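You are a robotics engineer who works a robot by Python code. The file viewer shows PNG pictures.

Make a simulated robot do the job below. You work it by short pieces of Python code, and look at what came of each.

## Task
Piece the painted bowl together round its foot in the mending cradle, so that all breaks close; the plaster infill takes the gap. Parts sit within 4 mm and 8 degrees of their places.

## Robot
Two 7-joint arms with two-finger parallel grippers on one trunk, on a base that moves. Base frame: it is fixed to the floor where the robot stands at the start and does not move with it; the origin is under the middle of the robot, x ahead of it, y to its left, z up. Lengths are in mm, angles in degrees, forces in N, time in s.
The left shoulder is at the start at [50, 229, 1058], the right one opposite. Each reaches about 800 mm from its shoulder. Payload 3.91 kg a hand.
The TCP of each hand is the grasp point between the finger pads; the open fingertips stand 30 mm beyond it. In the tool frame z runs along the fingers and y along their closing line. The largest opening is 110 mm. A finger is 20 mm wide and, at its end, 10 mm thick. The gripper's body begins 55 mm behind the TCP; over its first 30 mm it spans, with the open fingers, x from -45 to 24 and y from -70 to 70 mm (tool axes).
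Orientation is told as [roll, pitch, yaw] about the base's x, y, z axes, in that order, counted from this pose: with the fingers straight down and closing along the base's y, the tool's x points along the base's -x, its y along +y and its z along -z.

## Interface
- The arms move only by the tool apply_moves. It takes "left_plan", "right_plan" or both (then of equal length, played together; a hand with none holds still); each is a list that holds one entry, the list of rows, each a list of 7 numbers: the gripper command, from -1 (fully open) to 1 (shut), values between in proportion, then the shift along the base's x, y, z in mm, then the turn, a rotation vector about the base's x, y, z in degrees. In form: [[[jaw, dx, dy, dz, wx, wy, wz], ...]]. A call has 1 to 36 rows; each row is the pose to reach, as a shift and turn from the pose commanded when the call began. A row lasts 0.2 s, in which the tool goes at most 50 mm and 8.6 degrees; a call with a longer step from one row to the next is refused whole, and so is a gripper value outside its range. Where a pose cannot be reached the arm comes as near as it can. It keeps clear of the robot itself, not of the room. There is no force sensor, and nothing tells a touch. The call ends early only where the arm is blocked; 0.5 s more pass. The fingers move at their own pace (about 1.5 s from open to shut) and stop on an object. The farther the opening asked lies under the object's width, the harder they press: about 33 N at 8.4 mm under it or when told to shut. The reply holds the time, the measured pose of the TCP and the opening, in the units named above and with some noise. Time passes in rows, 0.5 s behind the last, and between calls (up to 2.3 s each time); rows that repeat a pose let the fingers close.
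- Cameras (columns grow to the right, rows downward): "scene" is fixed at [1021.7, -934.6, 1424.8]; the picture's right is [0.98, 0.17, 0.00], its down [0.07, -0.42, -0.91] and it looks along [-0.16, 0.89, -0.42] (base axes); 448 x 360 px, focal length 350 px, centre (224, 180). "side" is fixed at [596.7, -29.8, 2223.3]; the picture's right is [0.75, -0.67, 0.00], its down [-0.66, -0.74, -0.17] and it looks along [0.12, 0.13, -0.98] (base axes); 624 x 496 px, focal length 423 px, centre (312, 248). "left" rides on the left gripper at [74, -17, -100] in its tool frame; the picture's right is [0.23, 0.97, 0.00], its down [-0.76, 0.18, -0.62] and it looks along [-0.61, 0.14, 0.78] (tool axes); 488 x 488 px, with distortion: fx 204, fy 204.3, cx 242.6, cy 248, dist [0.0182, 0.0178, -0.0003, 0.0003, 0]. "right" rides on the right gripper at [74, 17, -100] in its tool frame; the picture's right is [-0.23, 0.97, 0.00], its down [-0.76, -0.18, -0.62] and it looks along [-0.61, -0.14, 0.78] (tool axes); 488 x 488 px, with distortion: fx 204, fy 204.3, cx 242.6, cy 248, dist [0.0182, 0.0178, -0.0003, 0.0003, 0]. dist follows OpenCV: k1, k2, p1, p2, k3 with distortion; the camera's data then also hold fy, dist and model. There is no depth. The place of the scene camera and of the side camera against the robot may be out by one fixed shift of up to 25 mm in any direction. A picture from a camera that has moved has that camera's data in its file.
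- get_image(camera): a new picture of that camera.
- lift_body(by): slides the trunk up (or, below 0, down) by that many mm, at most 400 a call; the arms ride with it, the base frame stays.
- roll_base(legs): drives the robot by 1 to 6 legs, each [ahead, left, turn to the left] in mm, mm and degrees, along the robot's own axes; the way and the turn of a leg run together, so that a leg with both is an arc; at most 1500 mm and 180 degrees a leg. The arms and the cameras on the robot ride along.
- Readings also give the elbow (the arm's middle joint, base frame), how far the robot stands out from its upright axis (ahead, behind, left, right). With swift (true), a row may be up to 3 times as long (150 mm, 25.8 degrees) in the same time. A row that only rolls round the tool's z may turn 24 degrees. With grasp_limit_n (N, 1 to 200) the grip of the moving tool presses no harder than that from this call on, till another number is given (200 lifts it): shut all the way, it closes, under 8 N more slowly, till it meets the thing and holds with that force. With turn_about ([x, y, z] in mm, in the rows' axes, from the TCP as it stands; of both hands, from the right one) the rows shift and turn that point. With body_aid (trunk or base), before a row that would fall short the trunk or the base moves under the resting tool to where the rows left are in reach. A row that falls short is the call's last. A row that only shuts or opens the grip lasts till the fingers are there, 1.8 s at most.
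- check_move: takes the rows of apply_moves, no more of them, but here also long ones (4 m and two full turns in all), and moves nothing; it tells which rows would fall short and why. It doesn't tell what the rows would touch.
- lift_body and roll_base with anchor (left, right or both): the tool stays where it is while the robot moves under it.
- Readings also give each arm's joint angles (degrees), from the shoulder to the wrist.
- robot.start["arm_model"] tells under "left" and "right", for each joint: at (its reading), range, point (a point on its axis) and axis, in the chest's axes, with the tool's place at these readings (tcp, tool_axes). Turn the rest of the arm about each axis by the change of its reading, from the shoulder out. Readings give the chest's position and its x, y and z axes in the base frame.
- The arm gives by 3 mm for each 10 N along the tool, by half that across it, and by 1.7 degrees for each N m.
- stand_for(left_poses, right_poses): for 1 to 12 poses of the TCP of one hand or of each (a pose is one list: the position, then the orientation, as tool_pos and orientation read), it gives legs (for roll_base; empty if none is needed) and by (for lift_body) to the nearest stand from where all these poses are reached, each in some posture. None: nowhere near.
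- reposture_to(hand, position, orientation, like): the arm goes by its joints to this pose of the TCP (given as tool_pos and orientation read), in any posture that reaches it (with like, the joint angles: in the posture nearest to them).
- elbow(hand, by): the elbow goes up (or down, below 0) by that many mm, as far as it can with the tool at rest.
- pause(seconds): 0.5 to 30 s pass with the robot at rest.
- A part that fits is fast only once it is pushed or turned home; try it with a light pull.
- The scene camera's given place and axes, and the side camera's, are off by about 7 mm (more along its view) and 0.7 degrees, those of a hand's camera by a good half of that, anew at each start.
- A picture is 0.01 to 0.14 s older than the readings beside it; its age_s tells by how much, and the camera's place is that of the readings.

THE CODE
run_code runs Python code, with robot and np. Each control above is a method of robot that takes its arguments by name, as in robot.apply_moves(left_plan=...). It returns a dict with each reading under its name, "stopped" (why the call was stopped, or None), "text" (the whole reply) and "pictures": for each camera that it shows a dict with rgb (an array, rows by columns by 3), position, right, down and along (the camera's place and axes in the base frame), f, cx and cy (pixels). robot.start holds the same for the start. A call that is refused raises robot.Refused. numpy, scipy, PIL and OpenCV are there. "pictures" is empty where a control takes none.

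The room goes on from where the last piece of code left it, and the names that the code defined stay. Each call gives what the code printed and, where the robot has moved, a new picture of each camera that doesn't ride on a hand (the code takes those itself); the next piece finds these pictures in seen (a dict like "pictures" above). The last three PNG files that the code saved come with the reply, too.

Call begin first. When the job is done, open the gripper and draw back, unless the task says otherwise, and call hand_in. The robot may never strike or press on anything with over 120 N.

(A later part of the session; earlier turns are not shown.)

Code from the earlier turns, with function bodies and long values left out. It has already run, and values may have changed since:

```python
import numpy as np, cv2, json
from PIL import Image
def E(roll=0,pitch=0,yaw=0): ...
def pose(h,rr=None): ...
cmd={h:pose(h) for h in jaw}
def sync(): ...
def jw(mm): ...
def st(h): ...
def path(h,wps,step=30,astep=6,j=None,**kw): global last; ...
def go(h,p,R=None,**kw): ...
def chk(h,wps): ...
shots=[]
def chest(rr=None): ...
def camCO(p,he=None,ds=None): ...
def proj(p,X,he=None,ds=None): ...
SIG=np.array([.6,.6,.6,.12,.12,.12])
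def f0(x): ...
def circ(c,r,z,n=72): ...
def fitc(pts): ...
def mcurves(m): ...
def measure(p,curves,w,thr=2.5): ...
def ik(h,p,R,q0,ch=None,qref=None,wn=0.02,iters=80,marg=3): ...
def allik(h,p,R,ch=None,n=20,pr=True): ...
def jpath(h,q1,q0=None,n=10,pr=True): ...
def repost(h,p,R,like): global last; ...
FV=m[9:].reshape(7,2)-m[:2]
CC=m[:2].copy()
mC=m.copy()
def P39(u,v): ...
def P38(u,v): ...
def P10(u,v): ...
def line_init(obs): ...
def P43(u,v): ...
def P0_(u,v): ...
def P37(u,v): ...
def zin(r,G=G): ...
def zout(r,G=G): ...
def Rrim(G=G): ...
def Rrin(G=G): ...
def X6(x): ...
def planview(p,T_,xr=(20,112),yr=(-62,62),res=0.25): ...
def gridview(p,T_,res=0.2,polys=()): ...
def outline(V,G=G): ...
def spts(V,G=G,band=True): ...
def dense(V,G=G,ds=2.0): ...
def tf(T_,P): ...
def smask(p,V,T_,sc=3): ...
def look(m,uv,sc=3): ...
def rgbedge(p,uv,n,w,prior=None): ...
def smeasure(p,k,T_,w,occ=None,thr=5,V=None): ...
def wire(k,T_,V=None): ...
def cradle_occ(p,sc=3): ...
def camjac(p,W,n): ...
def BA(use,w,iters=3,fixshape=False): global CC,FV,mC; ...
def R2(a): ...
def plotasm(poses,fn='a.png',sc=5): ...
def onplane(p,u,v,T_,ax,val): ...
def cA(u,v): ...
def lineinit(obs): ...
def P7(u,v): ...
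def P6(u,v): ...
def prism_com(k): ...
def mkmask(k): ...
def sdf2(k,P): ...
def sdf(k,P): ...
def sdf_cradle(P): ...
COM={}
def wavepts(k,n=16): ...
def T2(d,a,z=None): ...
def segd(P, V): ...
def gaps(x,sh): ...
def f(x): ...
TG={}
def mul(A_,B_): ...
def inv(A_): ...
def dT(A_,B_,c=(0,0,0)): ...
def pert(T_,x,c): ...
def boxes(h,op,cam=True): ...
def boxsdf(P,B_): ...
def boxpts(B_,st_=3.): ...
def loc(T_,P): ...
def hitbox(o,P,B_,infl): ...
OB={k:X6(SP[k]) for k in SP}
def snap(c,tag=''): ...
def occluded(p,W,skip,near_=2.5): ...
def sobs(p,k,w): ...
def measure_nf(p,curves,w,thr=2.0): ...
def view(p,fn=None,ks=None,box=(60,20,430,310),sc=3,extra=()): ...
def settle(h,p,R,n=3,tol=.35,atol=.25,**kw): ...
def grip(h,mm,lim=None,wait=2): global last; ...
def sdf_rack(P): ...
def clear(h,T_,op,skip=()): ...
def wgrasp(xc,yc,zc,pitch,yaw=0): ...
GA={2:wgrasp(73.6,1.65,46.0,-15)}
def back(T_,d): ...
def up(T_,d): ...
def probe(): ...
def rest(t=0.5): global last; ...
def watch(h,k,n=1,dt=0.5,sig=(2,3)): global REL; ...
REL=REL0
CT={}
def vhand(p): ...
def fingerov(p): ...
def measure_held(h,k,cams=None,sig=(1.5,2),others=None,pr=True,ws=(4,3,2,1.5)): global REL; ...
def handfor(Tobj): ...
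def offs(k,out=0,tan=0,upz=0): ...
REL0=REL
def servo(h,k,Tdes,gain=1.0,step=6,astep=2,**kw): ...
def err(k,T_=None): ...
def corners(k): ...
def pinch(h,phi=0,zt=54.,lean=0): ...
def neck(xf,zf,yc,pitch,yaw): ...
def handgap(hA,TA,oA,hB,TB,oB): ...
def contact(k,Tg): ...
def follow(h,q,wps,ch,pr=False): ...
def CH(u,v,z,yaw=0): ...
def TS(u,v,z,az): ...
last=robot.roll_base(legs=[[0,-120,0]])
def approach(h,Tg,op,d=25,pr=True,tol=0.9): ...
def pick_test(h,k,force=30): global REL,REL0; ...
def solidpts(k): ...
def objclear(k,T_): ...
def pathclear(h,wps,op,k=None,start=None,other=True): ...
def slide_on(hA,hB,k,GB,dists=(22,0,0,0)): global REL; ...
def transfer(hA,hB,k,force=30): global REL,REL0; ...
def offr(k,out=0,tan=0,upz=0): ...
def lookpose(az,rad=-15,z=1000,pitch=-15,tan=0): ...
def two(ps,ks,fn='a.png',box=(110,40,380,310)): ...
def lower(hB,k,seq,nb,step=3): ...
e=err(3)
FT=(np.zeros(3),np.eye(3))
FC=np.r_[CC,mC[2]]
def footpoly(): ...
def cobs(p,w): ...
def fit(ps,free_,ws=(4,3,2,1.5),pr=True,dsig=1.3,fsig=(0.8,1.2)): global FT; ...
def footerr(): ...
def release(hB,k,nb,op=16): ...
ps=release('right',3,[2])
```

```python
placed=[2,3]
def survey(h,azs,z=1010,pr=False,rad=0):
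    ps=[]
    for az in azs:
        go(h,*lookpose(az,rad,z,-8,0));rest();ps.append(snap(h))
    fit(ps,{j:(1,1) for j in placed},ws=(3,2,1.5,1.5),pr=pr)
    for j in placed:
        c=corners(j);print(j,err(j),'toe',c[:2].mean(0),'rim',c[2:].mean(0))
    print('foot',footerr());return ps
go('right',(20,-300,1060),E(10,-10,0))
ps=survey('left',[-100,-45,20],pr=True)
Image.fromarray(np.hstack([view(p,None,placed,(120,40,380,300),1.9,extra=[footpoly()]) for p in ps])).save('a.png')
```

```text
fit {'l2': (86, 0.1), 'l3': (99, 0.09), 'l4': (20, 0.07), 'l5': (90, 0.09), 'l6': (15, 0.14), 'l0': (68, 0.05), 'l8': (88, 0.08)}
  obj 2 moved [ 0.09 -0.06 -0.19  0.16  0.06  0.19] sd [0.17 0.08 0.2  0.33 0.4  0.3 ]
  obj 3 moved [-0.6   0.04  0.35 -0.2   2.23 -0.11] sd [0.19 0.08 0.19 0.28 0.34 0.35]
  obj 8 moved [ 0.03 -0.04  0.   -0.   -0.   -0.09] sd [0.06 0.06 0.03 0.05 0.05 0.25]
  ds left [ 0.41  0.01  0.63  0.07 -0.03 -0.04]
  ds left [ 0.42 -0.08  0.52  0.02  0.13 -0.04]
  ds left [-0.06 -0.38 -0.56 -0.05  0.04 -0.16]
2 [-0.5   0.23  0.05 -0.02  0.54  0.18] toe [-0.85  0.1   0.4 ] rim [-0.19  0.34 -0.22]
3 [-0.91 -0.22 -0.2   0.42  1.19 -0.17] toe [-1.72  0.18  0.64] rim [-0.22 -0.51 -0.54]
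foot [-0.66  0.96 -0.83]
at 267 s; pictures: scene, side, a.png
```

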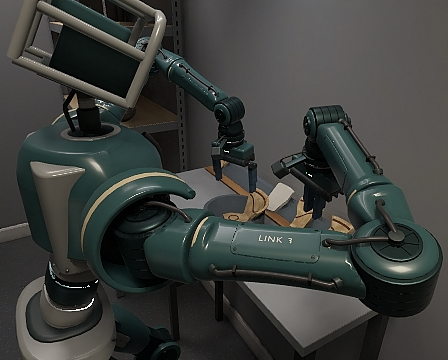

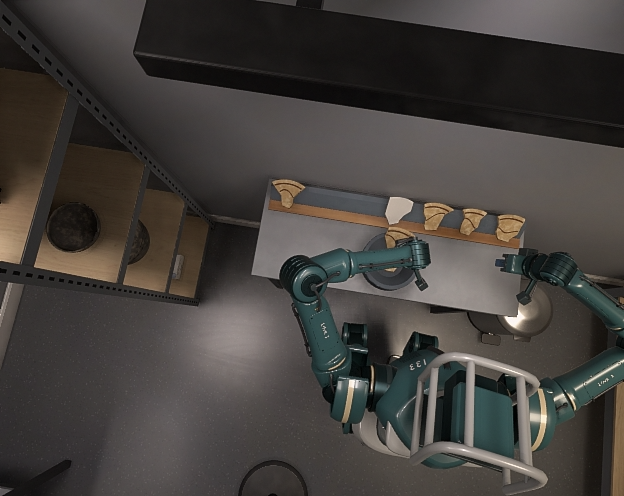

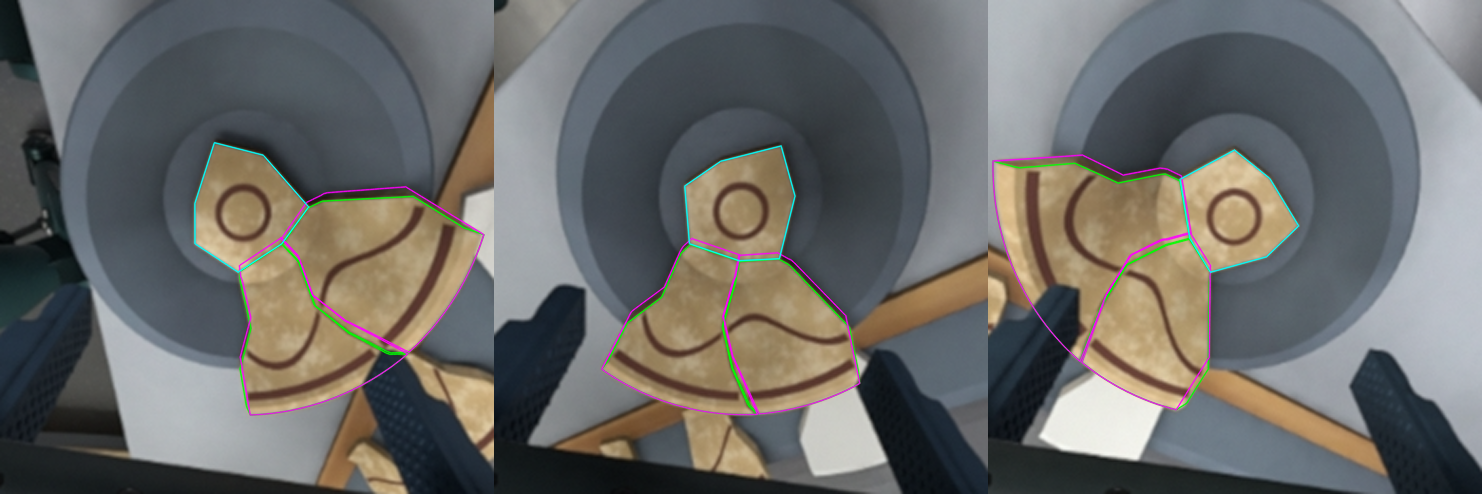

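```python
HOLD=None   # (hand,k,REL,sig_mm,sig_deg)
def fit(ps,free_,ws=(4,3,2,1.5),pr=True,dsig=1.3,fsig=(0.8,1.2),hold=None):
    global FT
    O=lambda k:FT if k==8 else OB[k]
    sgs={k:np.repeat(v,3) if len(v)==2 else np.array(v) for k,v in free_.items()};sgs[8]=np.array([fsig[0],fsig[0],.03,.05,.05,fsig[1]])
    ks=list(sgs);T0={k:O(k) for k in ks};N=6*len(ks)+6*len(ps)
    for w in ws:
        ob={}
        for j,p in enumerate(ps):
            for k in OB:
                r_=sobs(p,k,w)
                if r_ is not None: ob[j,k]=r_
            for k,r_ in zip((0,8),cobs(p,min(w,3))):
                if r_ is not None: ob[j,k]=r_
        for it in range(3):
            Hh=np.zeros((N,N));gg=np.zeros(N);stat={}
            for (j,k),(P,q,n) in ob.items():
                p=ps[j];W=P if k==0 else tf(O(k),P);e0,JX,Jc=camjac(p,W,n);e=((e0-q)*n).sum(1);ii=6*len(ks)+6*j+np.arange(6);J=Jc
                if k in sgs:
                    JL=JX@O(k)[1];J=np.c_[JL,np.cross(P-COM[k],JL)*np.pi/180,Jc];ii=np.r_[6*ks.index(k)+np.arange(6),ii]
                wt=1/.5**2/(1+(e/(0.3*w))**2);Hh[np.ix_(ii,ii)]+=J.T@(J*wt[:,None]);gg[ii]+=J.T@(wt*e);stat[ps[j]['cam'][0]+str(k)]=(len(e),round(float(np.median(np.abs(e))),2))
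            for a,k in enumerate(ks):
                sg=sgs[k];ii=6*a+np.arange(6);Hh[ii,ii]+=1/sg**2;gg[ii]+=dT(O(k),T0[k],COM[k])/sg**2
            for j,p in enumerate(ps):
                ii=6*len(ks)+6*j+np.arange(6);Hh[ii,ii]+=1/(SIG*dsig)**2;gg[ii]+=p['ds']/(SIG*dsig)**2
                if hold and p['cam']==hold[0]:
                    k=hold[1];sg=np.repeat(hold[3:5],3)
                    def rf(x):
                        C1,o1=camCO(p,None,p['ds']+x[6:]);return dT(mul(inv(mul((o1,C1),inv(CT[p['cam']]))),pert(OB[k],x[:6],COM[k])),hold[2],COM[k])/sg
                    r0=rf(np.zeros(12));J=np.stack([(rf(d*.01)-r0)/.01 for d in np.eye(12)],1);i2=np.r_[6*ks.index(k)+np.arange(6),ii]
                    Hh[np.ix_(i2,i2)]+=J.T@J;gg[i2]+=J.T@r0
            dx=-np.linalg.solve(Hh,gg)
            for a,k in enumerate(ks):
                if k==8: FT=pert(FT,dx[6*a:6*a+6],FC)
                else: OB[k]=pert(OB[k],dx[6*a:6*a+6],COM[k])
            for j,p in enumerate(ps):p['ds']=p['ds']+dx[6*len(ks)+6*j:6*len(ks)+6*j+6]
    sd=np.sqrt(np.diag(np.linalg.inv(Hh)))
    if pr:
        print(' fit',stat)
        for a,k in enumerate(ks):print('  obj',k,'moved',dT(O(k),T0[k],COM[k]),'sd',sd[6*a:6*a+6])
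        for p in ps:print('  ds',p['cam'],p['ds'])
    return stat
def measure_held(h,k,cams=None,sig=(1,1),others=None,pr=True,ws=(4,3,2,1.5)):
    "sig: how far the part may have moved in the hand"
    global REL
    rest();OB[k]=mul(pose(h),REL);ps=[snap(c) for c in (cams or [h])]
    fr={j:(.15,.2) for j in placed};fr.update({k:(10,10)});fr.update(others or {});fit(ps,fr,ws=ws,pr=pr,hold=(h,k,REL,*sig),fsig=(.8,1.2) if others else (.1,.1))
    REL=mul(inv(vhand([p for p in ps if p['cam']==h][0])),OB[k]);return ps
def lower(hB,k,seq,nb,step=3,sig=(.1,.12)):
    hA='left' if hB=='right' else 'right'
    for o_ in seq:
        servo(hB,k,offs(k,*o_),step=step);ps=measure_held(hB,k,[hA,hB],others={j:(.5,.5) for j in nb},pr=False,sig=sig,ws=(4,2.5,1.5))
        print(o_,'err',err(k),'rel',dT(REL,REL0,COM[k]),'foot',footerr());print('     ',{j:np.round(err(j),2).tolist() for j in nb},{a:round(float(b),2) for a,b in objclear(k,OB[k]).items() if b<8})
    return ps
def pinchB(h,phi=0,zt=54.):
    T_=pinch(h,phi,zt);return (T_[0]+T_[1][:,1]*(-1.0 if h=='right' else 1.0),T_[1])
k=5;GB=pinchB('left',6);HO=TS(5,-275,872,90);Tg=mul(OB[k],GA[k])
print(clear('right',Tg,58),handgap('right',GA[k],58,'left',GB,26),clear('left',mul(HO,GB),26),clear('left',mul(TG[k],GB),16,(5,)))
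for ch in (chest(),CH(-400,-50,1130),CH(-400,-120,1230),CH(-400,-50,1230)):
    a=follow('right',np.array(last['right_joint angles']),[Tg,mul(TS(40,-230,872,15),GA[k]),mul(HO,GA[k]),lookpose(45,-10,990,-15)],ch)
    b=follow('left',np.array(last['left_joint angles']),[mul(HO,GB),mul(up(HO,80),GB),mul(up(TG[k],80),GB),mul(TG[k],GB),back(mul(TG[k],GB),30)],ch)
    print(ch[0],a,b)
```

```text
{'wall': 60.0, 'table': 15.4, 'rack': 0.1, 'cradle': 37.2, 2: 22.4, 3: 15.3, 5: 4.6} 17.573063285673285 {'wall': 192.0, 'table': 60.4, 'rack': 107.0, 'cradle': 37.8, 3: 21.9} {'wall': 51.7, 'table': 57.9, 'rack': 50.2, 'cradle': 4.7}
[-398.43 -118.28 1129.6 ] (28, np.int64(2), 134, array([ 96.32,   4.87, -88.34,  97.86,  85.27, -81.37,  49.08])) (14, np.int64(6), 198, array([ 81.88,  43.6 , -78.73,  75.53, 120.39, -97.97,  -3.88]))
[-400.  -50. 1130.] (26, np.int64(4), 134, array([ 95.19,  17.25, -87.24, 108.39,  85.17, -82.18,  46.89])) (17, np.int64(6), 198, array([ 80.28,  36.29, -76.19,  76.61, 118.12, -94.64,   3.65]))
[-400. -120. 1230.] (27, np.int64(2), 134, array([ 77.98,   4.29, -88.22,  96.67,  67.19, -82.  ,  47.51])) (21, np.int64(6), 198, array([ 70.47,  41.57, -77.77,  71.04, 113.39, -91.74, -11.55]))
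[-400.  -50. 1230.] (29, np.int64(4), 134, array([ 76.44,  17.2 , -86.59, 107.99,  66.84, -82.74,  45.39])) (25, np.int64(6), 198, array([ 69.57,  34.32, -76.33,  72.49, 110.94, -88.7 ,  -3.76]))
at 267 s; pictures: none, as the robot has not moved
```

```python
go('left',(0,130,1030),E(0,-10,0))
last=robot.lift_body(by=50);sync();last=robot.roll_base(legs=[[0,60,0]]);sync();print(chest()[0],last['stopped'])
k=5;Tg=mul(OB[k],GA[k]);w1=[back(Tg,110),back(Tg,60)];print(pathclear('right',w1+[Tg],58))
path('right',w1,j=jw(58));p=approach('right',Tg,58);st('right');view(p,'b.png',[k],extra=fingerov(p))
```

```text
[-397.9   -59.62 1176.5 ] None
{'wall': 60.0, 'table': 15.4, 'rack': 0.1, 'cradle': 37.2, 'hand': 196.7, 5: 4.6, 3: 15.3, 2: 22.4}
hand err 25 [ 0.23 -0.45  1.67 -0.13  0.3  -0.11]
hand err 6 [-1.14  0.23 -0.85  0.13 -0.03 -0.18]
hand err 0 [ 0.05 -0.5  -0.22 -0.28 -0.39 -0.01]
right p [ 141.47 -130.23  898.9 ] eul [  0.1 -16.1  -2.2] open 58.1 q [82.1, 22.2, -96.5, 85.6, 68.0, -74.0, 70.3] elb [ -55.7  -386.55 1135.  ] stopped None
at 277 s; pictures: scene, side, b.png
```

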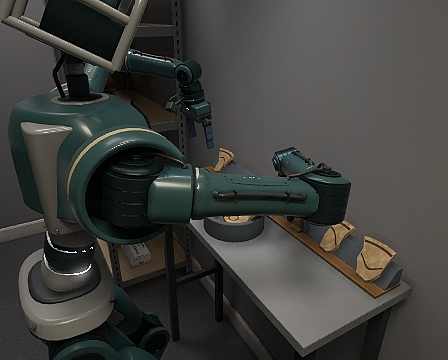

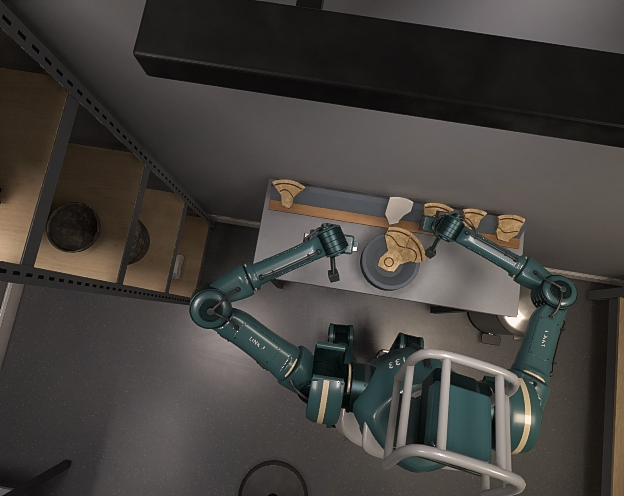

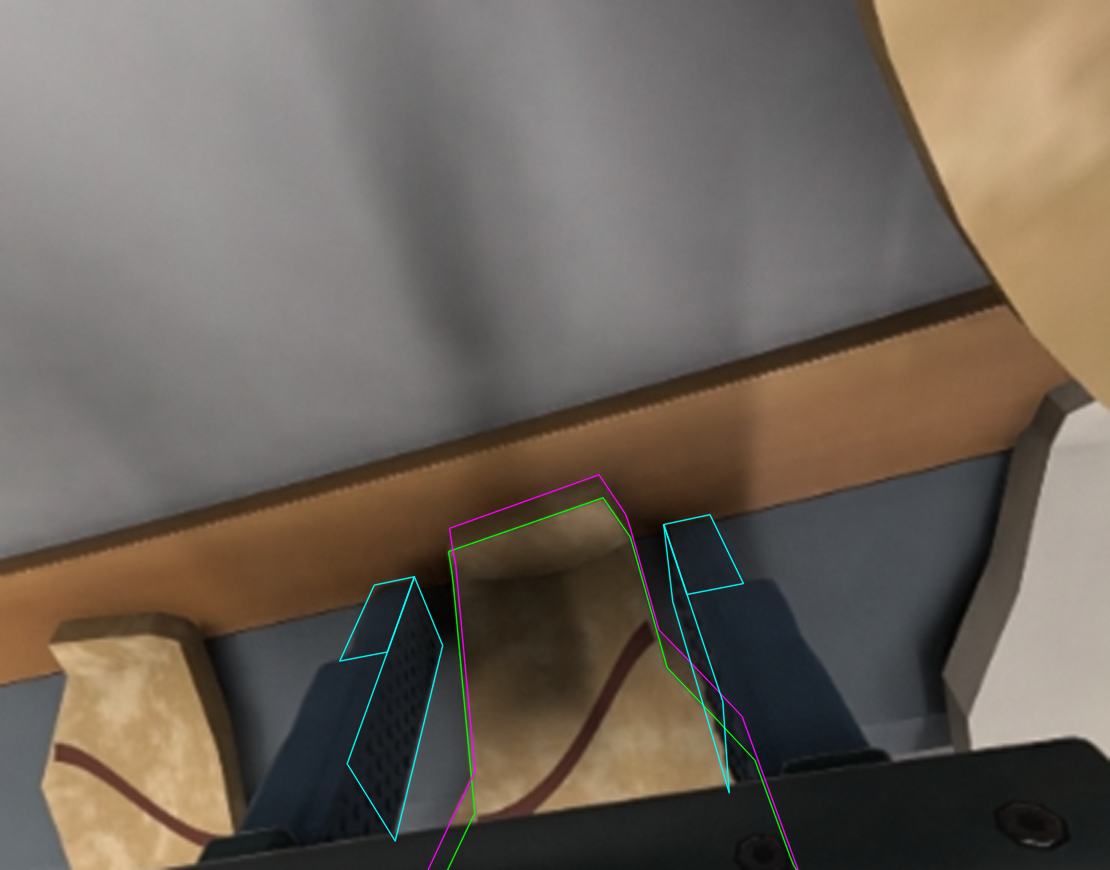

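```python
def pick_test(h,k,force=30):
    global REL,REL0
    p=snap(h);fit([p],{},ws=(4,2,1.5),pr=False,fsig=(.05,.05));REL=mul(inv(vhand(p)),OB[k]);REL0=REL;o0=OB[k]
    print('closed on',grip(h,0,force))
    def rep(n,sig):
        ps=measure_held(h,k,pr=False,sig=sig);print(n,'open',last[h+'_opening'],'in-hand',dT(REL,REL0,COM[k]),'vs rack',dT(OB[k],o0,COM[k]));return ps
    ps=rep('closed',(1,.6));im=[view(ps[0],None,[k],(130,130,360,310),2.1)]
    c0=cmd[h][0].copy();R=cmd[h][1]
    go(h,c0+[-2.5,0,4],step=2);ps=rep('lifted',(.5,.6));im.append(view(ps[0],None,[k],(130,130,360,310),2.1))
    if last[h+'_opening']>20:
        path(h,[(c0+[-5,2,9],R),(c0+[-4,-2,4],R),(c0+[-8,0,9],R),(c0+[-5,0,6],R)],step=10);ps=rep('shaken',(.5,.6));im.append(view(ps[0],None,[k],(130,130,360,310),2.1))
    Image.fromarray(np.hstack(im)).save('a.png')
pick_test('right',5)
wps=[handfor(x) for x in (TS(85,-135,880,0),TS(50,-165,882,5),TS(20,-230,876,25),HO)]
print(pathclear('right',wps,47,5),chk('right',wps))
```

```text
closed on 45.5
closed open 45.5 in-hand [-0.04 -0.08 -0.05 -0.06  0.32  0.06] vs rack [-0.   -0.1  -0.08 -0.08  0.36  0.06]
lifted open 45.5 in-hand [-0.04 -0.08 -0.02 -0.11  0.39  0.09] vs rack [-2.39  0.01  3.48 -0.14  0.47  0.05]
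shaken open 45.5 in-hand [-0.01 -0.08 -0.07 -0.12  0.53  0.04] vs rack [-5.18  0.06  6.68 -0.06  0.56  0.1 ]
{'wall': 72.2, 'table': 28.4, 'rack': 17.7, 'cradle': 40.0, 3: 17.2, 'o_wall': 36.7, 'o_table': 21.0, 'o_rack': 13.8, 'o_cradle': 56.0, 'hand': 215.3} every row is in reach
at 282 s; pictures: scene, side, a.png
```

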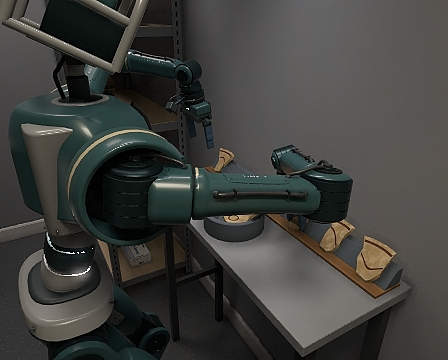

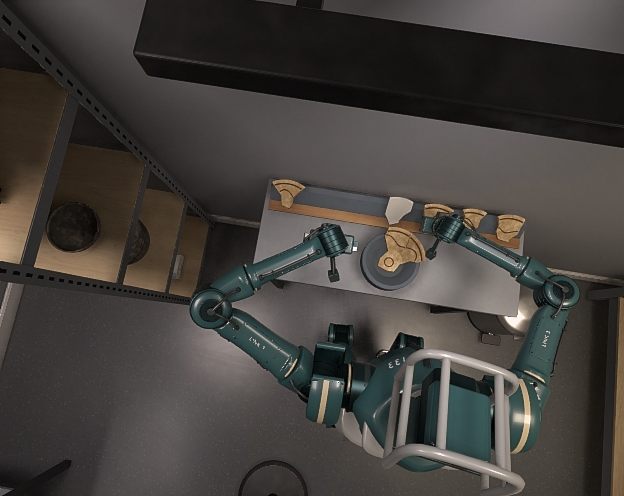

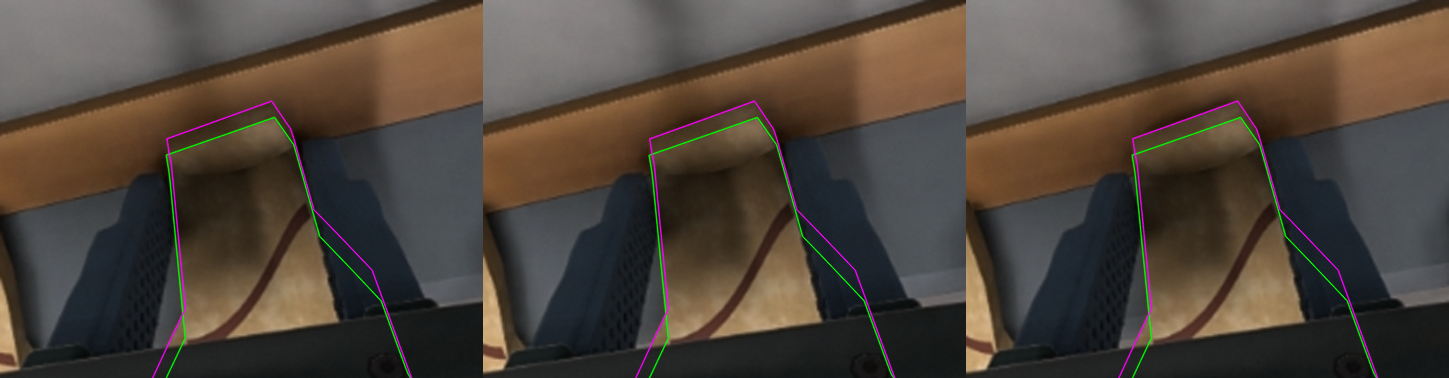

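```python
def meet(hA,hB,k,pre):
    Tb=mul(OB[k],GB);w2=pre+[back(Tb,90),back(Tb,50)];c=pathclear(hB,w2,26);t=chk(hB,w2+[Tb]);print(c,t)
    if min(c.values())<8 or 'every row' not in t: print('!! not moving');return None
    if not path(hB,w2,j=jw(26),step=25): return None
    ps=measure_held(hA,k,[hA,hB],sig=(.7,1),pr=False);print('rel',dT(REL,REL0,COM[k]))
    ps=slide_on(hA,hB,k,GB);st(hB);view(ps[1],'a.png',[k],extra=fingerov(ps[1]));return ps
def slide_on(hA,hB,k,GB,dists=(22,0,0,0)):
    global REL
    ps=measure_held(hA,k,[hA,hB],sig=(.3,.4),pr=False)
    for i,d in enumerate(dists):
        Tv=vhand(ps[1]);Tb=back(mul(OB[k],GB),d);e=dT(Tv,Tb)
        if i>1 and abs(e[1])<0.7 and np.abs(e[:3]).max()<1.5 and np.abs(e[3:]).max()<1: break
        Tn=mul(mul(Tb,inv(Tv)),cmd[hB])
        if i>1:Tn=(cmd[hB][0]+0.7*(Tn[0]-cmd[hB][0]),Tn[1])
        if not path(hB,[Tn],step=6,astep=2): break
        ps=measure_held(hA,k,[hA,hB],sig=(.3,.4),pr=False);print(d,'B err',dT(vhand(ps[1]),back(mul(OB[k],GB),d)),'A open',last[hA+'_opening'])
    return ps
path('right',wps,step=10,astep=3);ps=measure_held('right',5,pr=False,sig=(.5,.6));print(last['right_opening'],dT(REL,REL0,COM[5]));st('right')
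ps=meet('right','left',5,[(np.array([5,20,1060.]),E(-30,0,0))])
```

```text
45.5 [ 0.13 -0.05 -0.23 -0.07  0.55  0.06]
right p [   7.91 -235.65  911.4 ] eul [  0.6 -16.6  87.7] open 45.5 q [85.0, 55.8, -100.1, 114.1, 90.7, -64.1, -31.1] elb [-157.26 -532.87 1160.6 ] stopped None
{'wall': 180.0, 'table': 98.6, 'rack': 113.0, 'cradle': 42.4, 'hand': 30.4, 5: 17.2} every row is in reach
rel [-0.14  0.04 -0.02 -0.59 -0.64 -0.22]
22 B err [ 0.46 -1.25  0.04 -0.07 -0.25 -0.46] A open 45.5
0 B err [ 0.3  -0.34 -0.28 -0.14  0.06 -0.2 ] A open 45.5
left p [  -5.67 -171.32  949.5 ] eul [-36.8  -0.4   5.5] open 26.4 q [106.8, 8.0, -122.2, 103.5, 96.0, -21.3, 97.1] elb [ -49.95  199.28 1257.  ] stopped None
at 298 s; pictures: scene, side, a.png
```

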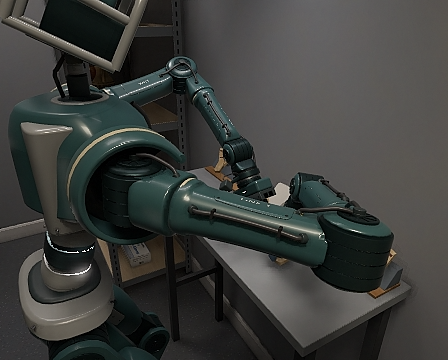

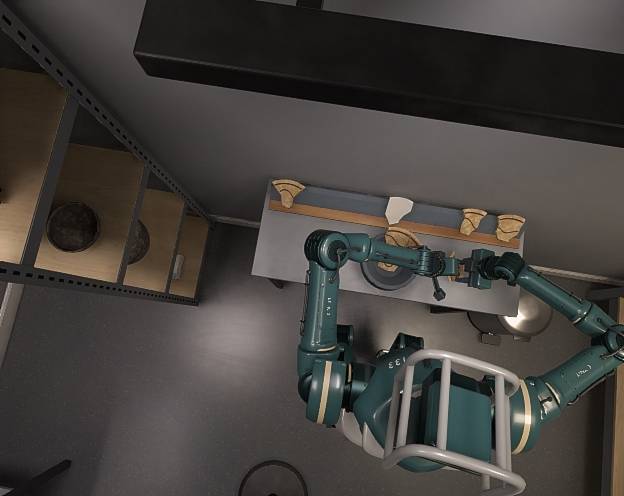

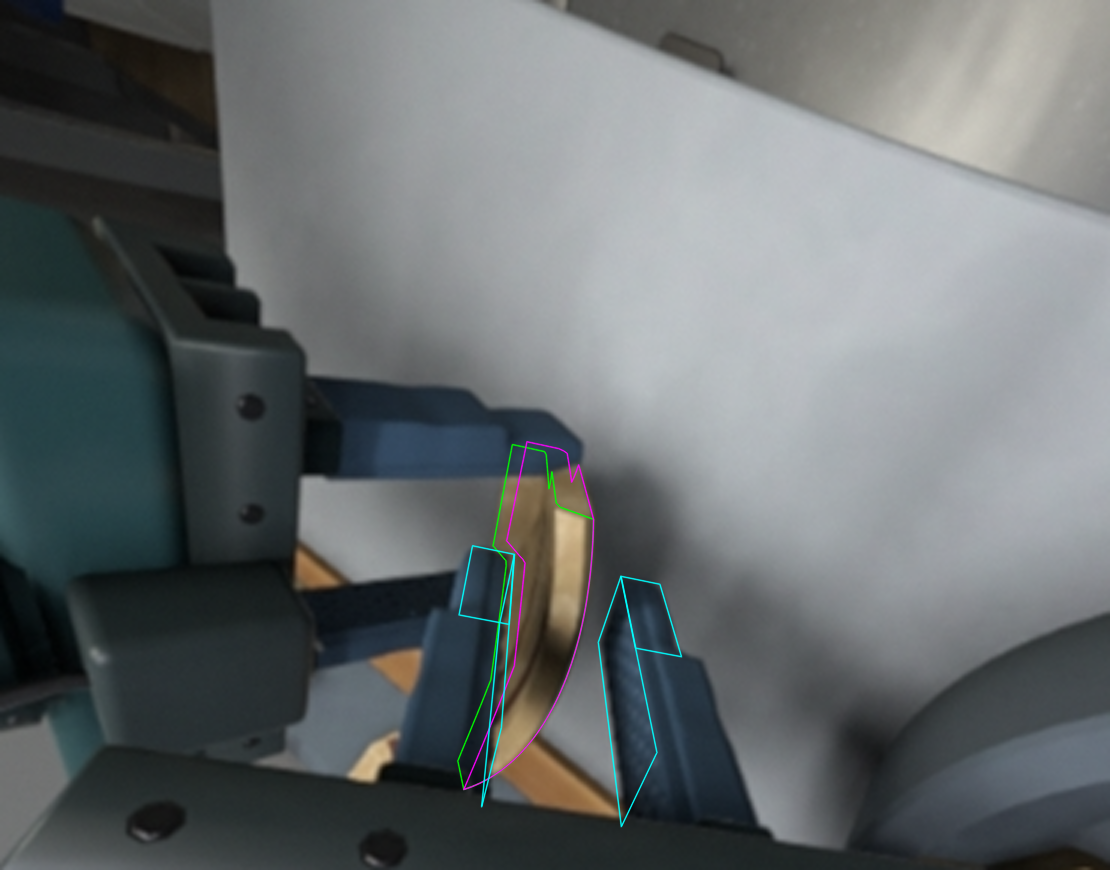

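```python
def transfer(hA,hB,k,force=30):
    global REL,REL0
    o=grip(hB,0,force);rest();print('B closed on',o,last[hB+'_opening'],'A',last[hA+'_opening'])
    if not 4<last[hB+'_opening']<10: print('!! bad pinch');return None
    ps=measure_held(hA,k,[hA,hB],sig=(1,2),pr=False);REL=mul(inv(vhand(ps[1])),OB[k])
    grip(hA,last[hA+'_opening']+12);rest();print('B',last[hB+'_opening'])
    go(hA,*back(cmd[hA],30),step=6);go(hA,*back(cmd[hA],45),step=15);grip(hA,110);rest()
    OB[k]=mul(pose(hB),REL);ps=[snap(hA),snap(hB)]
    # second, more frontal view
    T2v=mul(OB[k],(np.array([25.,0,125]),E(0,-38,0)));c=pathclear(hA,[T2v],110)
    if min(c.values())>12 and 'every' in chk(hA,[T2v]): path(hA,[T2v],step=20);rest();ps.append(snap(hA))
    else: print('no second view',c)
    fit(ps,{k:(5,5)},ws=(5,3,2,1.5),pr=True,fsig=(.1,.1),hold=(hB,k,REL,2,3));REL=mul(inv(vhand(ps[1])),OB[k]);REL0=REL
    print('B',last[hB+'_opening'],'grasp err',dT(inv(REL),GB))
    Image.fromarray(np.hstack([view(p,None,[k],(110,70,380,310),1.85) for p in ps])).save('a.png');return ps
ps=transfer('right','left',5)
```

```text
B closed on 8.0 8.0 A 45.5
B 8.0
 fit {'r4': (64, 0.15), 'r5': (127, 0.1), 'r6': (103, 0.1), 'r0': (29, 0.19), 'l5': (27, 0.16), 'l7': (92, 0.14), 'l0': (10, 0.07), 'l8': (24, 0.13), 'r1': (77, 0.15), 'r2': (55, 0.13), 'r3': (13, 0.53)}
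  obj 5 moved [-1.18  0.03 -0.17 -0.61 -0.96 -0.71] sd [0.14 0.12 0.17 0.22 0.18 0.27]
  obj 8 moved [ 0.    0.01  0.    0.   -0.   -0.01] sd [0.1  0.09 0.03 0.05 0.05 0.1 ]
  ds right [-0.91  0.24  1.31 -0.2   0.05 -0.08]
  ds left [-0.56 -0.4   0.46  0.02  0.04 -0.16]
  ds right [-1.37 -1.62  0.82 -0.02 -0.04  0.01]
B 7.6 grasp err [ 0.45 -0.61  0.17  0.28 -0.06 -0.72]
at 307 s; pictures: scene, side, a.png
```

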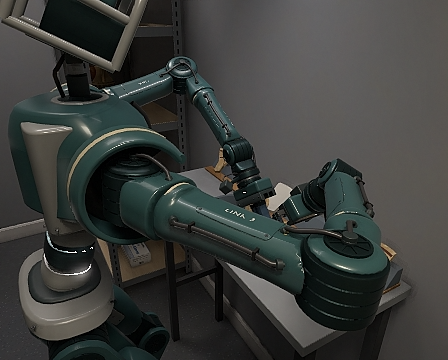

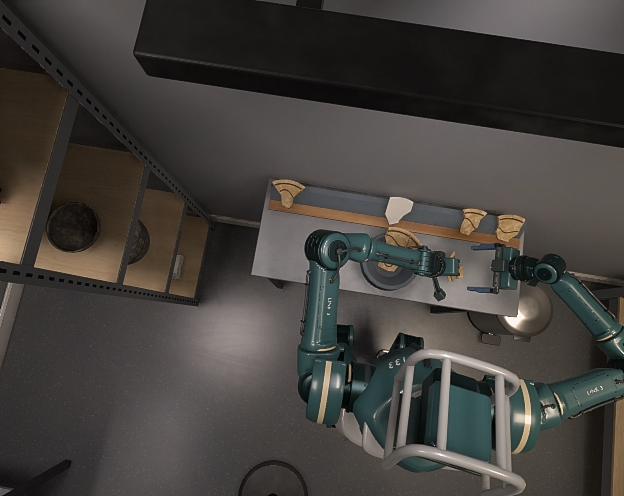

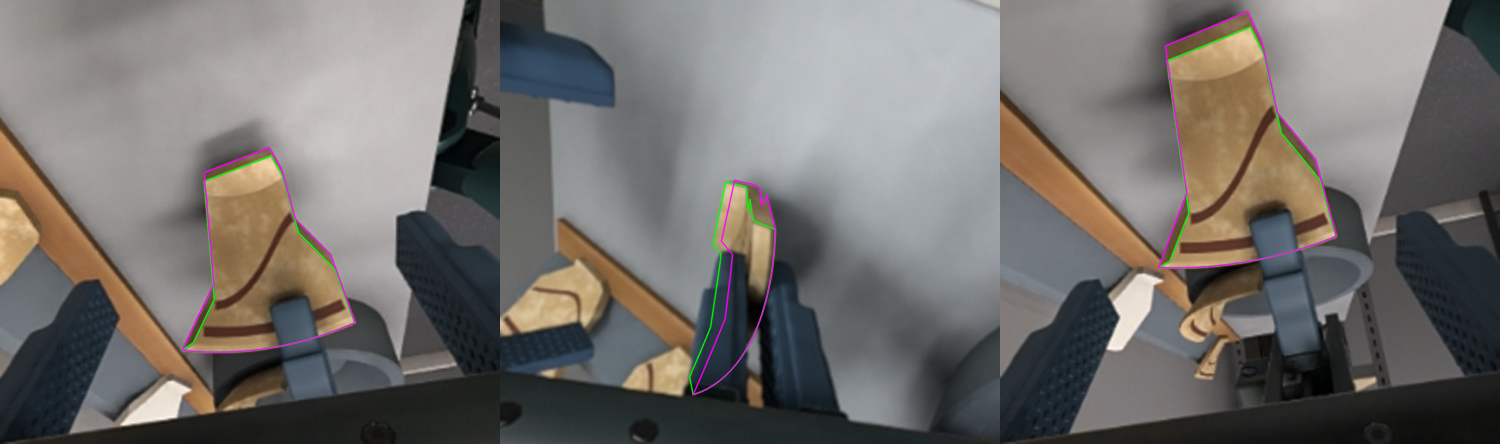

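```python
go('right',cmd['right'][0]+[0,-40,50])
wps=[handfor(x) for x in (TS(5,-265,952,90),TS(-10,-20,952,70),offr(5,0,8,75),offr(5,3,6,25))]
c=pathclear('left',wps,8,5);t=chk('left',wps+[handfor(TG[5])]);print(c,t);print(follow('left',np.array(last['left_joint angles']),wps,chest(),True))
if min(c.values())>3 and 'every' in t:
    path('left',wps,step=15,astep=3);st('left');OB[5]=mul(pose('left'),REL)
    w2=[(np.array([-10,-130,1050.]),E(0,-15,60)),lookpose(45,-10,990,-15,-10)];c=pathclear('right',w2,110);print(c,chk('right',w2))
    if min(c.values())>10: path('right',w2,step=25);st('right')
    ps=measure_held('left',5,['right','left'],sig=(.2,.3),others={2:(.3,.4)});print(err(5),err(2),dT(REL,REL0,COM[5]));two(ps,[5])
```

```text
{'wall': 65.0, 'table': 77.6, 'rack': 77.8, 'cradle': 29.3, 'o_wall': 126.9, 'o_table': 31.4, 'o_rack': 54.7, 'o_cradle': 12.9, 'hand': 79.6, 'o_3': 15.4, 'o_2': 5.8} every row is in reach
[ 104.   17. -105.  107.   98.  -39.   95.] 0.0 elbow [ -55.  245. 1247.] wrist [ -19.  -46. 1180.]
[ 82.  56. -80. 108. 118. -72.  35.] 0.0 elbow [-159.  415. 1155.] wrist [  43.  194. 1180.]
[ 80.  42. -77.  87. 120. -88.  13.] 0.0 elbow [-110.  365. 1141.] wrist [ 121.  175. 1169.]
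[ 75.  41. -78.  84. 116. -86.   7.] 0.0 elbow [-109.  359. 1118.] wrist [ 128.  174. 1119.]
(27, np.int64(6), 173, array([ 75.22,  40.81, -78.08,  83.85, 116.17, -85.96,   7.33]))
left p [ 64.81  77.21 967.1 ] eul [-37.9   0.6 -33.1] open 7.6 q [90.5, 40.4, -102.1, 83.0, 130.5, -75.7, 0.2] elb [ -99.99  356.78 1181.6 ] stopped None
{'wall': 153.6, 'table': 107.4, 'rack': 99.7, 'cradle': 51.2, 'hand': 70.0} every row is in reach
right p [  7.56 -22.43 988.9 ] eul [  0.2 -14.9  45.1] open 110.0 q [98.3, 16.0, -99.9, 106.9, 84.6, -70.1, 47.5] elb [ -46.94 -352.04 1220.2 ] stopped None
 fit {'r2': (81, 0.07), 'r3': (115, 0.13), 'r4': (12, 0.07), 'r5': (102, 0.06), 'r0': (58, 0.06), 'r8': (88, 0.07), 'l2': (44, 0.09), 'l3': (95, 0.08), 'l5': (28, 0.24), 'l6': (10, 0.05), 'l7': (10, 0.21), 'l0': (55, 0.1), 'l8': (77, 0.09)}
  obj 2 moved [ 0.05  0.08  0.06  0.01 -0.02 -0.02] sd [0.16 0.16 0.16 0.3  0.32 0.28]
  obj 3 moved [-0.02  0.14  0.04 -0.14  0.14  0.03] sd [0.1  0.09 0.1  0.13 0.15 0.15]
  obj 5 moved [ 0.12 -0.87  0.44  0.13 -0.02 -0.03] sd [0.14 0.12 0.14 0.17 0.17 0.2 ]
  obj 8 moved [ 0.08 -0.07  0.   -0.01 -0.   -0.09] sd [0.08 0.08 0.03 0.05 0.05 0.32]
  ds right [-0.73  0.32  0.82 -0.04 -0.04 -0.02]
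  ds left [-1.25  0.17  0.65  0.07 -0.01 -0.11]
[ 3.66  4.12 23.98  0.23  0.03  5.09] [-0.46  0.32  0.11 -0.01  0.52  0.17] [ 0.08 -0.2  -0.09  0.01  0.05 -0.17]
at 319 s; pictures: scene, side, a.png
```

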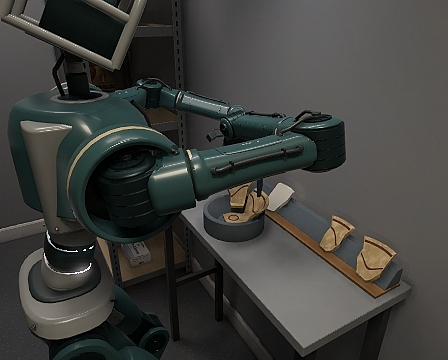

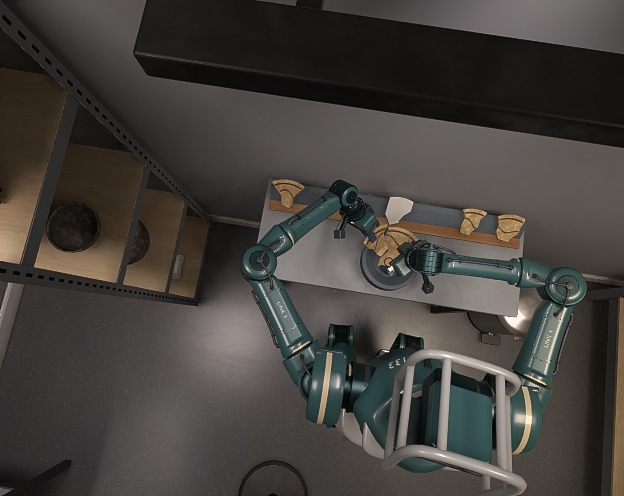

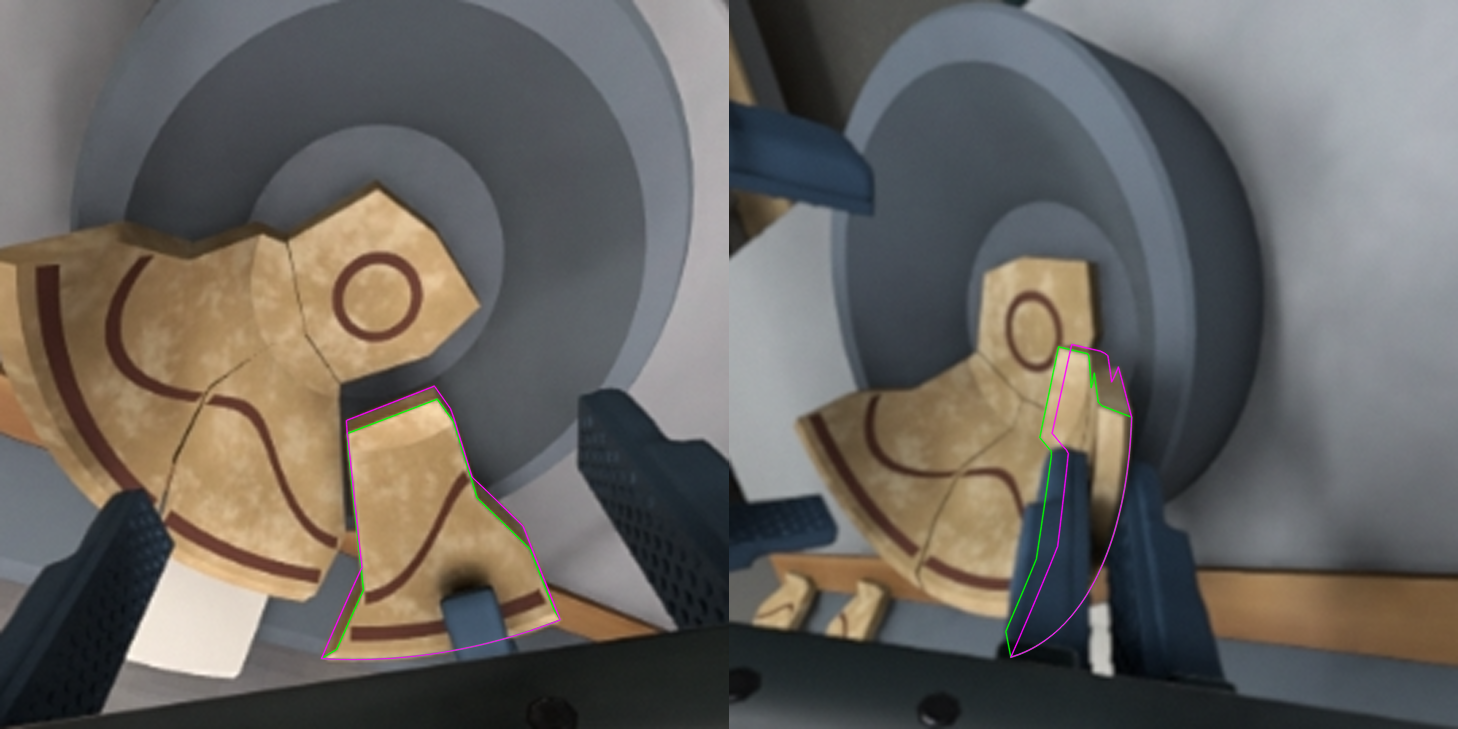

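```python
ps=lower('left',5,[(4.5,3,11),(2.2,1.8,5),(0.6,0.5,1.6)],[2,3]);two(ps,[5])
```

```text
(4.5, 3, 11) err [ 4.02  3.55 11.12 -0.19 -0.15 -0.46] rel [ 0.1  -0.23 -0.1  -0.01  0.02 -0.17] foot [-0.64  0.89 -0.92]
      {2: [-0.39, 0.35, 0.08, -0.05, 0.51, 0.19], 3: [-0.92, -0.16, -0.09, 0.3, 1.52, -0.18]} {'o_cradle': 2.35, 'o_2': 4.0}
(2.2, 1.8, 5) err [ 1.42  1.32  5.36  0.37 -0.12  0.01] rel [ 0.13 -0.24 -0.12  0.01 -0.01 -0.21] foot [-0.63  0.89 -0.92]
      {2: [-0.44, 0.42, 0.15, -0.03, 0.49, 0.21], 3: [-0.9, -0.1, -0.15, 0.32, 1.57, -0.16]} {'o_cradle': 1.7, 'o_2': 1.24}
(0.6, 0.5, 1.6) err [ 0.3   0.7   1.32 -0.24  0.23 -0.08] rel [ 0.14 -0.27 -0.11 -0.   -0.   -0.22] foot [-0.78  0.82 -0.63]
      {2: [-0.47, 0.42, 0.21, -0.04, 0.66, 0.19], 3: [-0.92, -0.13, -0.12, 0.28, 1.61, -0.15]} {'o_cradle': 0.13, 'o_2': 0.22}
at 323 s; pictures: scene, side, a.png
```

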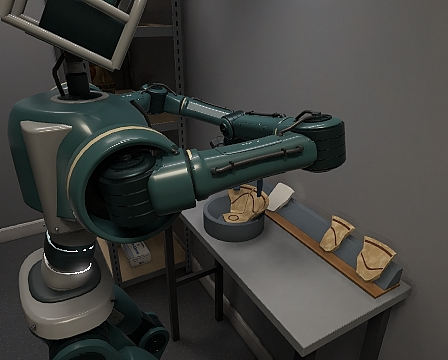

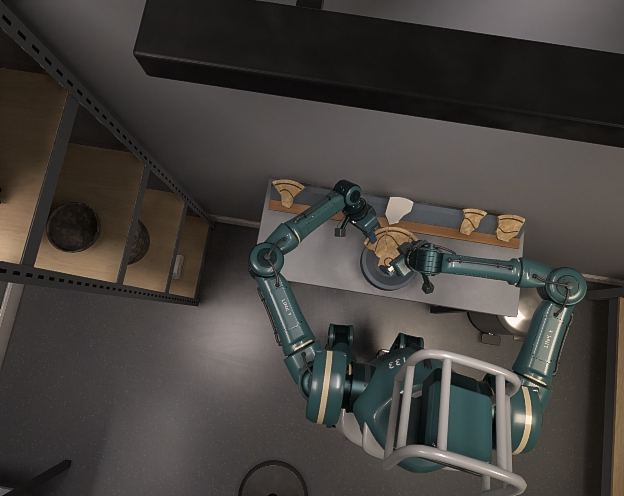

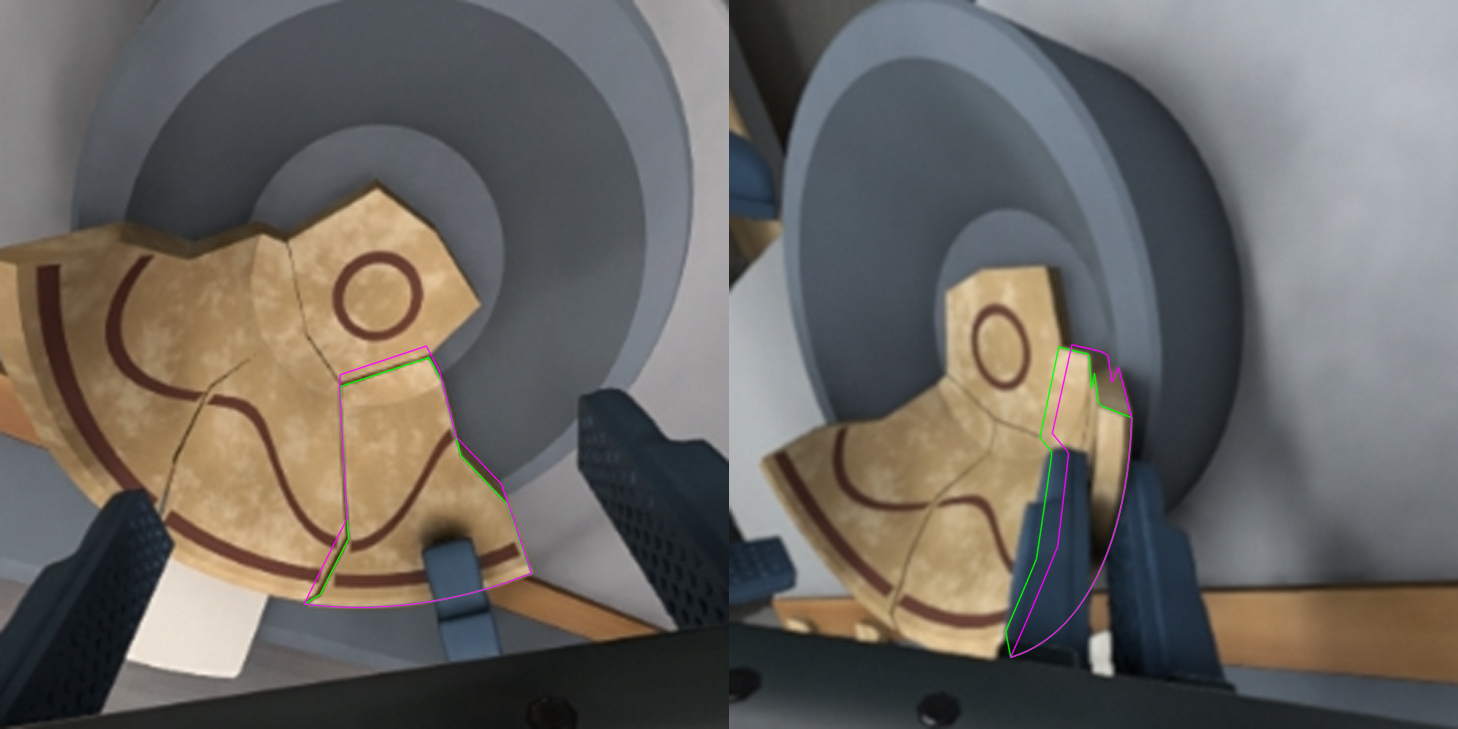

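```python
ps=lower('left',5,[(0.1,0.1,0.3)],[2,3],step=1)
if abs(err(5)[1])<0.9 and err(5)[2]<1.4:
    ps=release('left',5,[2,3]);placed.append(5)
    Image.fromarray(np.hstack([view(ps[0],None,[],(100,60,370,300),2.7),view(ps[1],None,[],(100,60,370,300),2.7)])).save('a.png')
```

```text
(0.1, 0.1, 0.3) err [-0.33 -0.23  1.03 -0.24  0.11 -0.09] rel [ 0.16 -0.29 -0.14  0.03 -0.03 -0.28] foot [-1.25  0.61 -0.29]
      {2: [-0.41, 0.14, 0.33, -0.23, 0.62, 0.46], 3: [-0.98, -0.16, -0.13, 0.09, 1.59, 0.11]} {'o_cradle': 0.73, 'o_2': -0.5}
open 15.5
5 [ 0.18 -0.21 -0.26 -0.41 -1.58 -0.47]
2 [-0.46  0.13  0.2  -0.19  0.52  0.38]
3 [-0.97 -0.12 -0.25  0.    1.72  0.11]
foot [-1.31  0.6  -0.26]
at 329 s; pictures: scene, side, a.png
```

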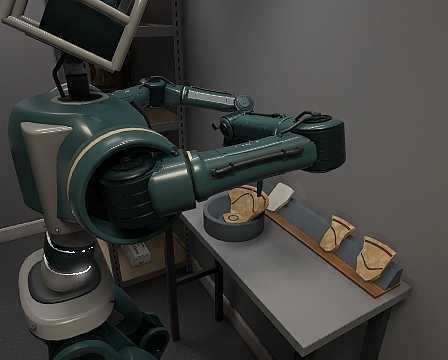

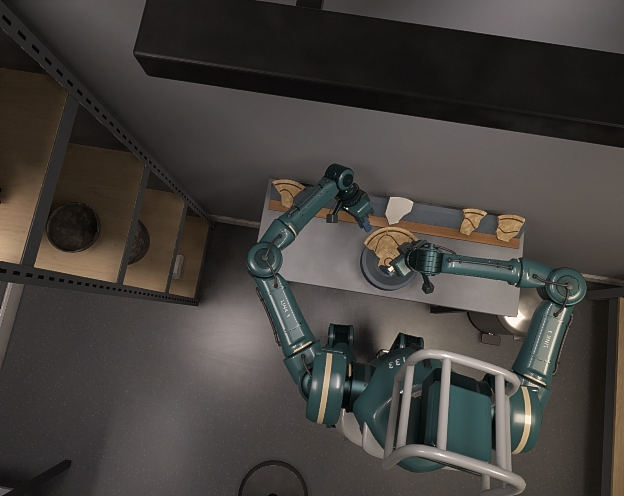

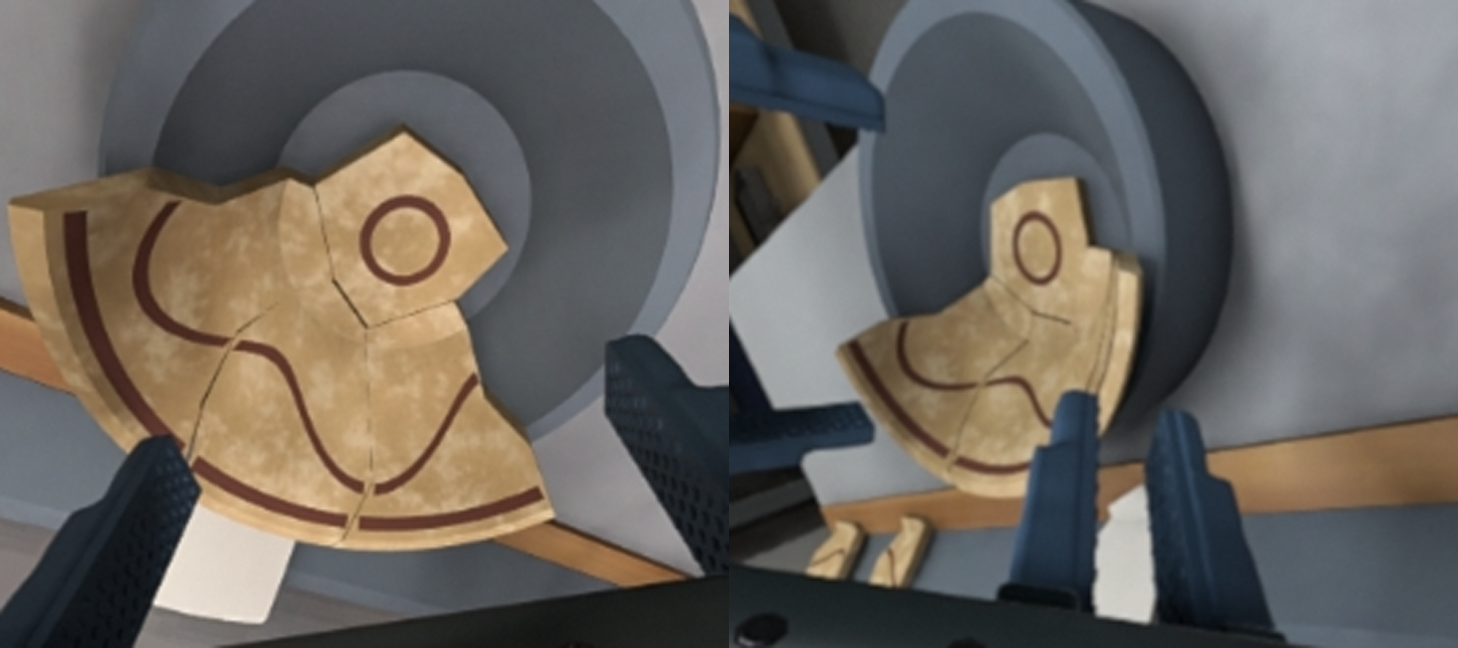

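```python
go('left',(20,200,1070),E(-10,-10,0))
ps=survey('right',[70,10,-50])
Image.fromarray(np.hstack([view(p,None,placed,(110,40,380,300),1.85,extra=[footpoly()]) for p in ps])).save('b.png')
GA[6]=neck(64.5,22.3,-0.75,-24,-0.9);GA[7]=neck(72,32.5,-0.95,-28,2.4);GA[4]=neck(84,47,-3.7,-34,-0.5)
for k,hA,hB in((6,'right','left'),(7,'left','right'),(4,'right','left')):
    c=contact(k,GA[k]);wd=c[0][0]-c[1][0];print(k,c,wd,clear(hA,mul(OB[k],GA[k]),wd+11),'gap',handgap(hA,GA[k],wd+12,hB,pinchB(hB),26))
```

```text
2 [-0.31  0.11 -0.09 -0.09  0.79  0.33] toe [-0.82 -0.16  0.42] rim [ 0.14  0.33 -0.5 ]
3 [-1.02 -0.15 -0.25  0.05  1.69  0.09] toe [-2.15 -0.18  0.96] rim [-0.1  -0.15 -0.81]
5 [-0.19 -0.25 -0.1  -0.06  0.58 -0.18] toe [-0.57 -0.16  0.3 ] rim [ 0.13 -0.28 -0.31]
foot [-1.28  0.61 -0.23]
6 [(np.float64(25.9), 'x', [-9.9, -0.9], 'z', [18.3, 30.0]), (np.float64(-26.1), 'x', [-10.0, -2.7], 'z', [18.5, 29.7])] 52.0 {'wall': 63.9, 'table': 21.6, 'rack': 0.5, 'cradle': 103.4, 6: 5.4} gap 29.808083708305045
7 [(np.float64(34.0), 'x', [-9.8, 7.7], 'z', [18.2, 29.9]), (np.float64(-33.9), 'x', [-9.9, 9.9], 'z', [14.8, 29.8])] 67.9 {'wall': 55.4, 'table': 30.4, 'rack': -0.8, 'cradle': 220.8, 7: 5.4} gap 31.734749478607142
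4 [(np.float64(37.8), 'x', [-8.9, 9.9], 'z', [17.2, 29.9]), (np.float64(-37.9), 'x', [-10.0, 6.6], 'z', [14.5, 26.6])] 75.69999999999999 {'wall': 43.4, 'table': 43.4, 'rack': 2.2, 'cradle': 43.5, 2: 20.4, 3: 20.4, 4: 5.4, 5: 20.0} gap 30.239910379014244
at 339 s; pictures: scene, side, b.png
```

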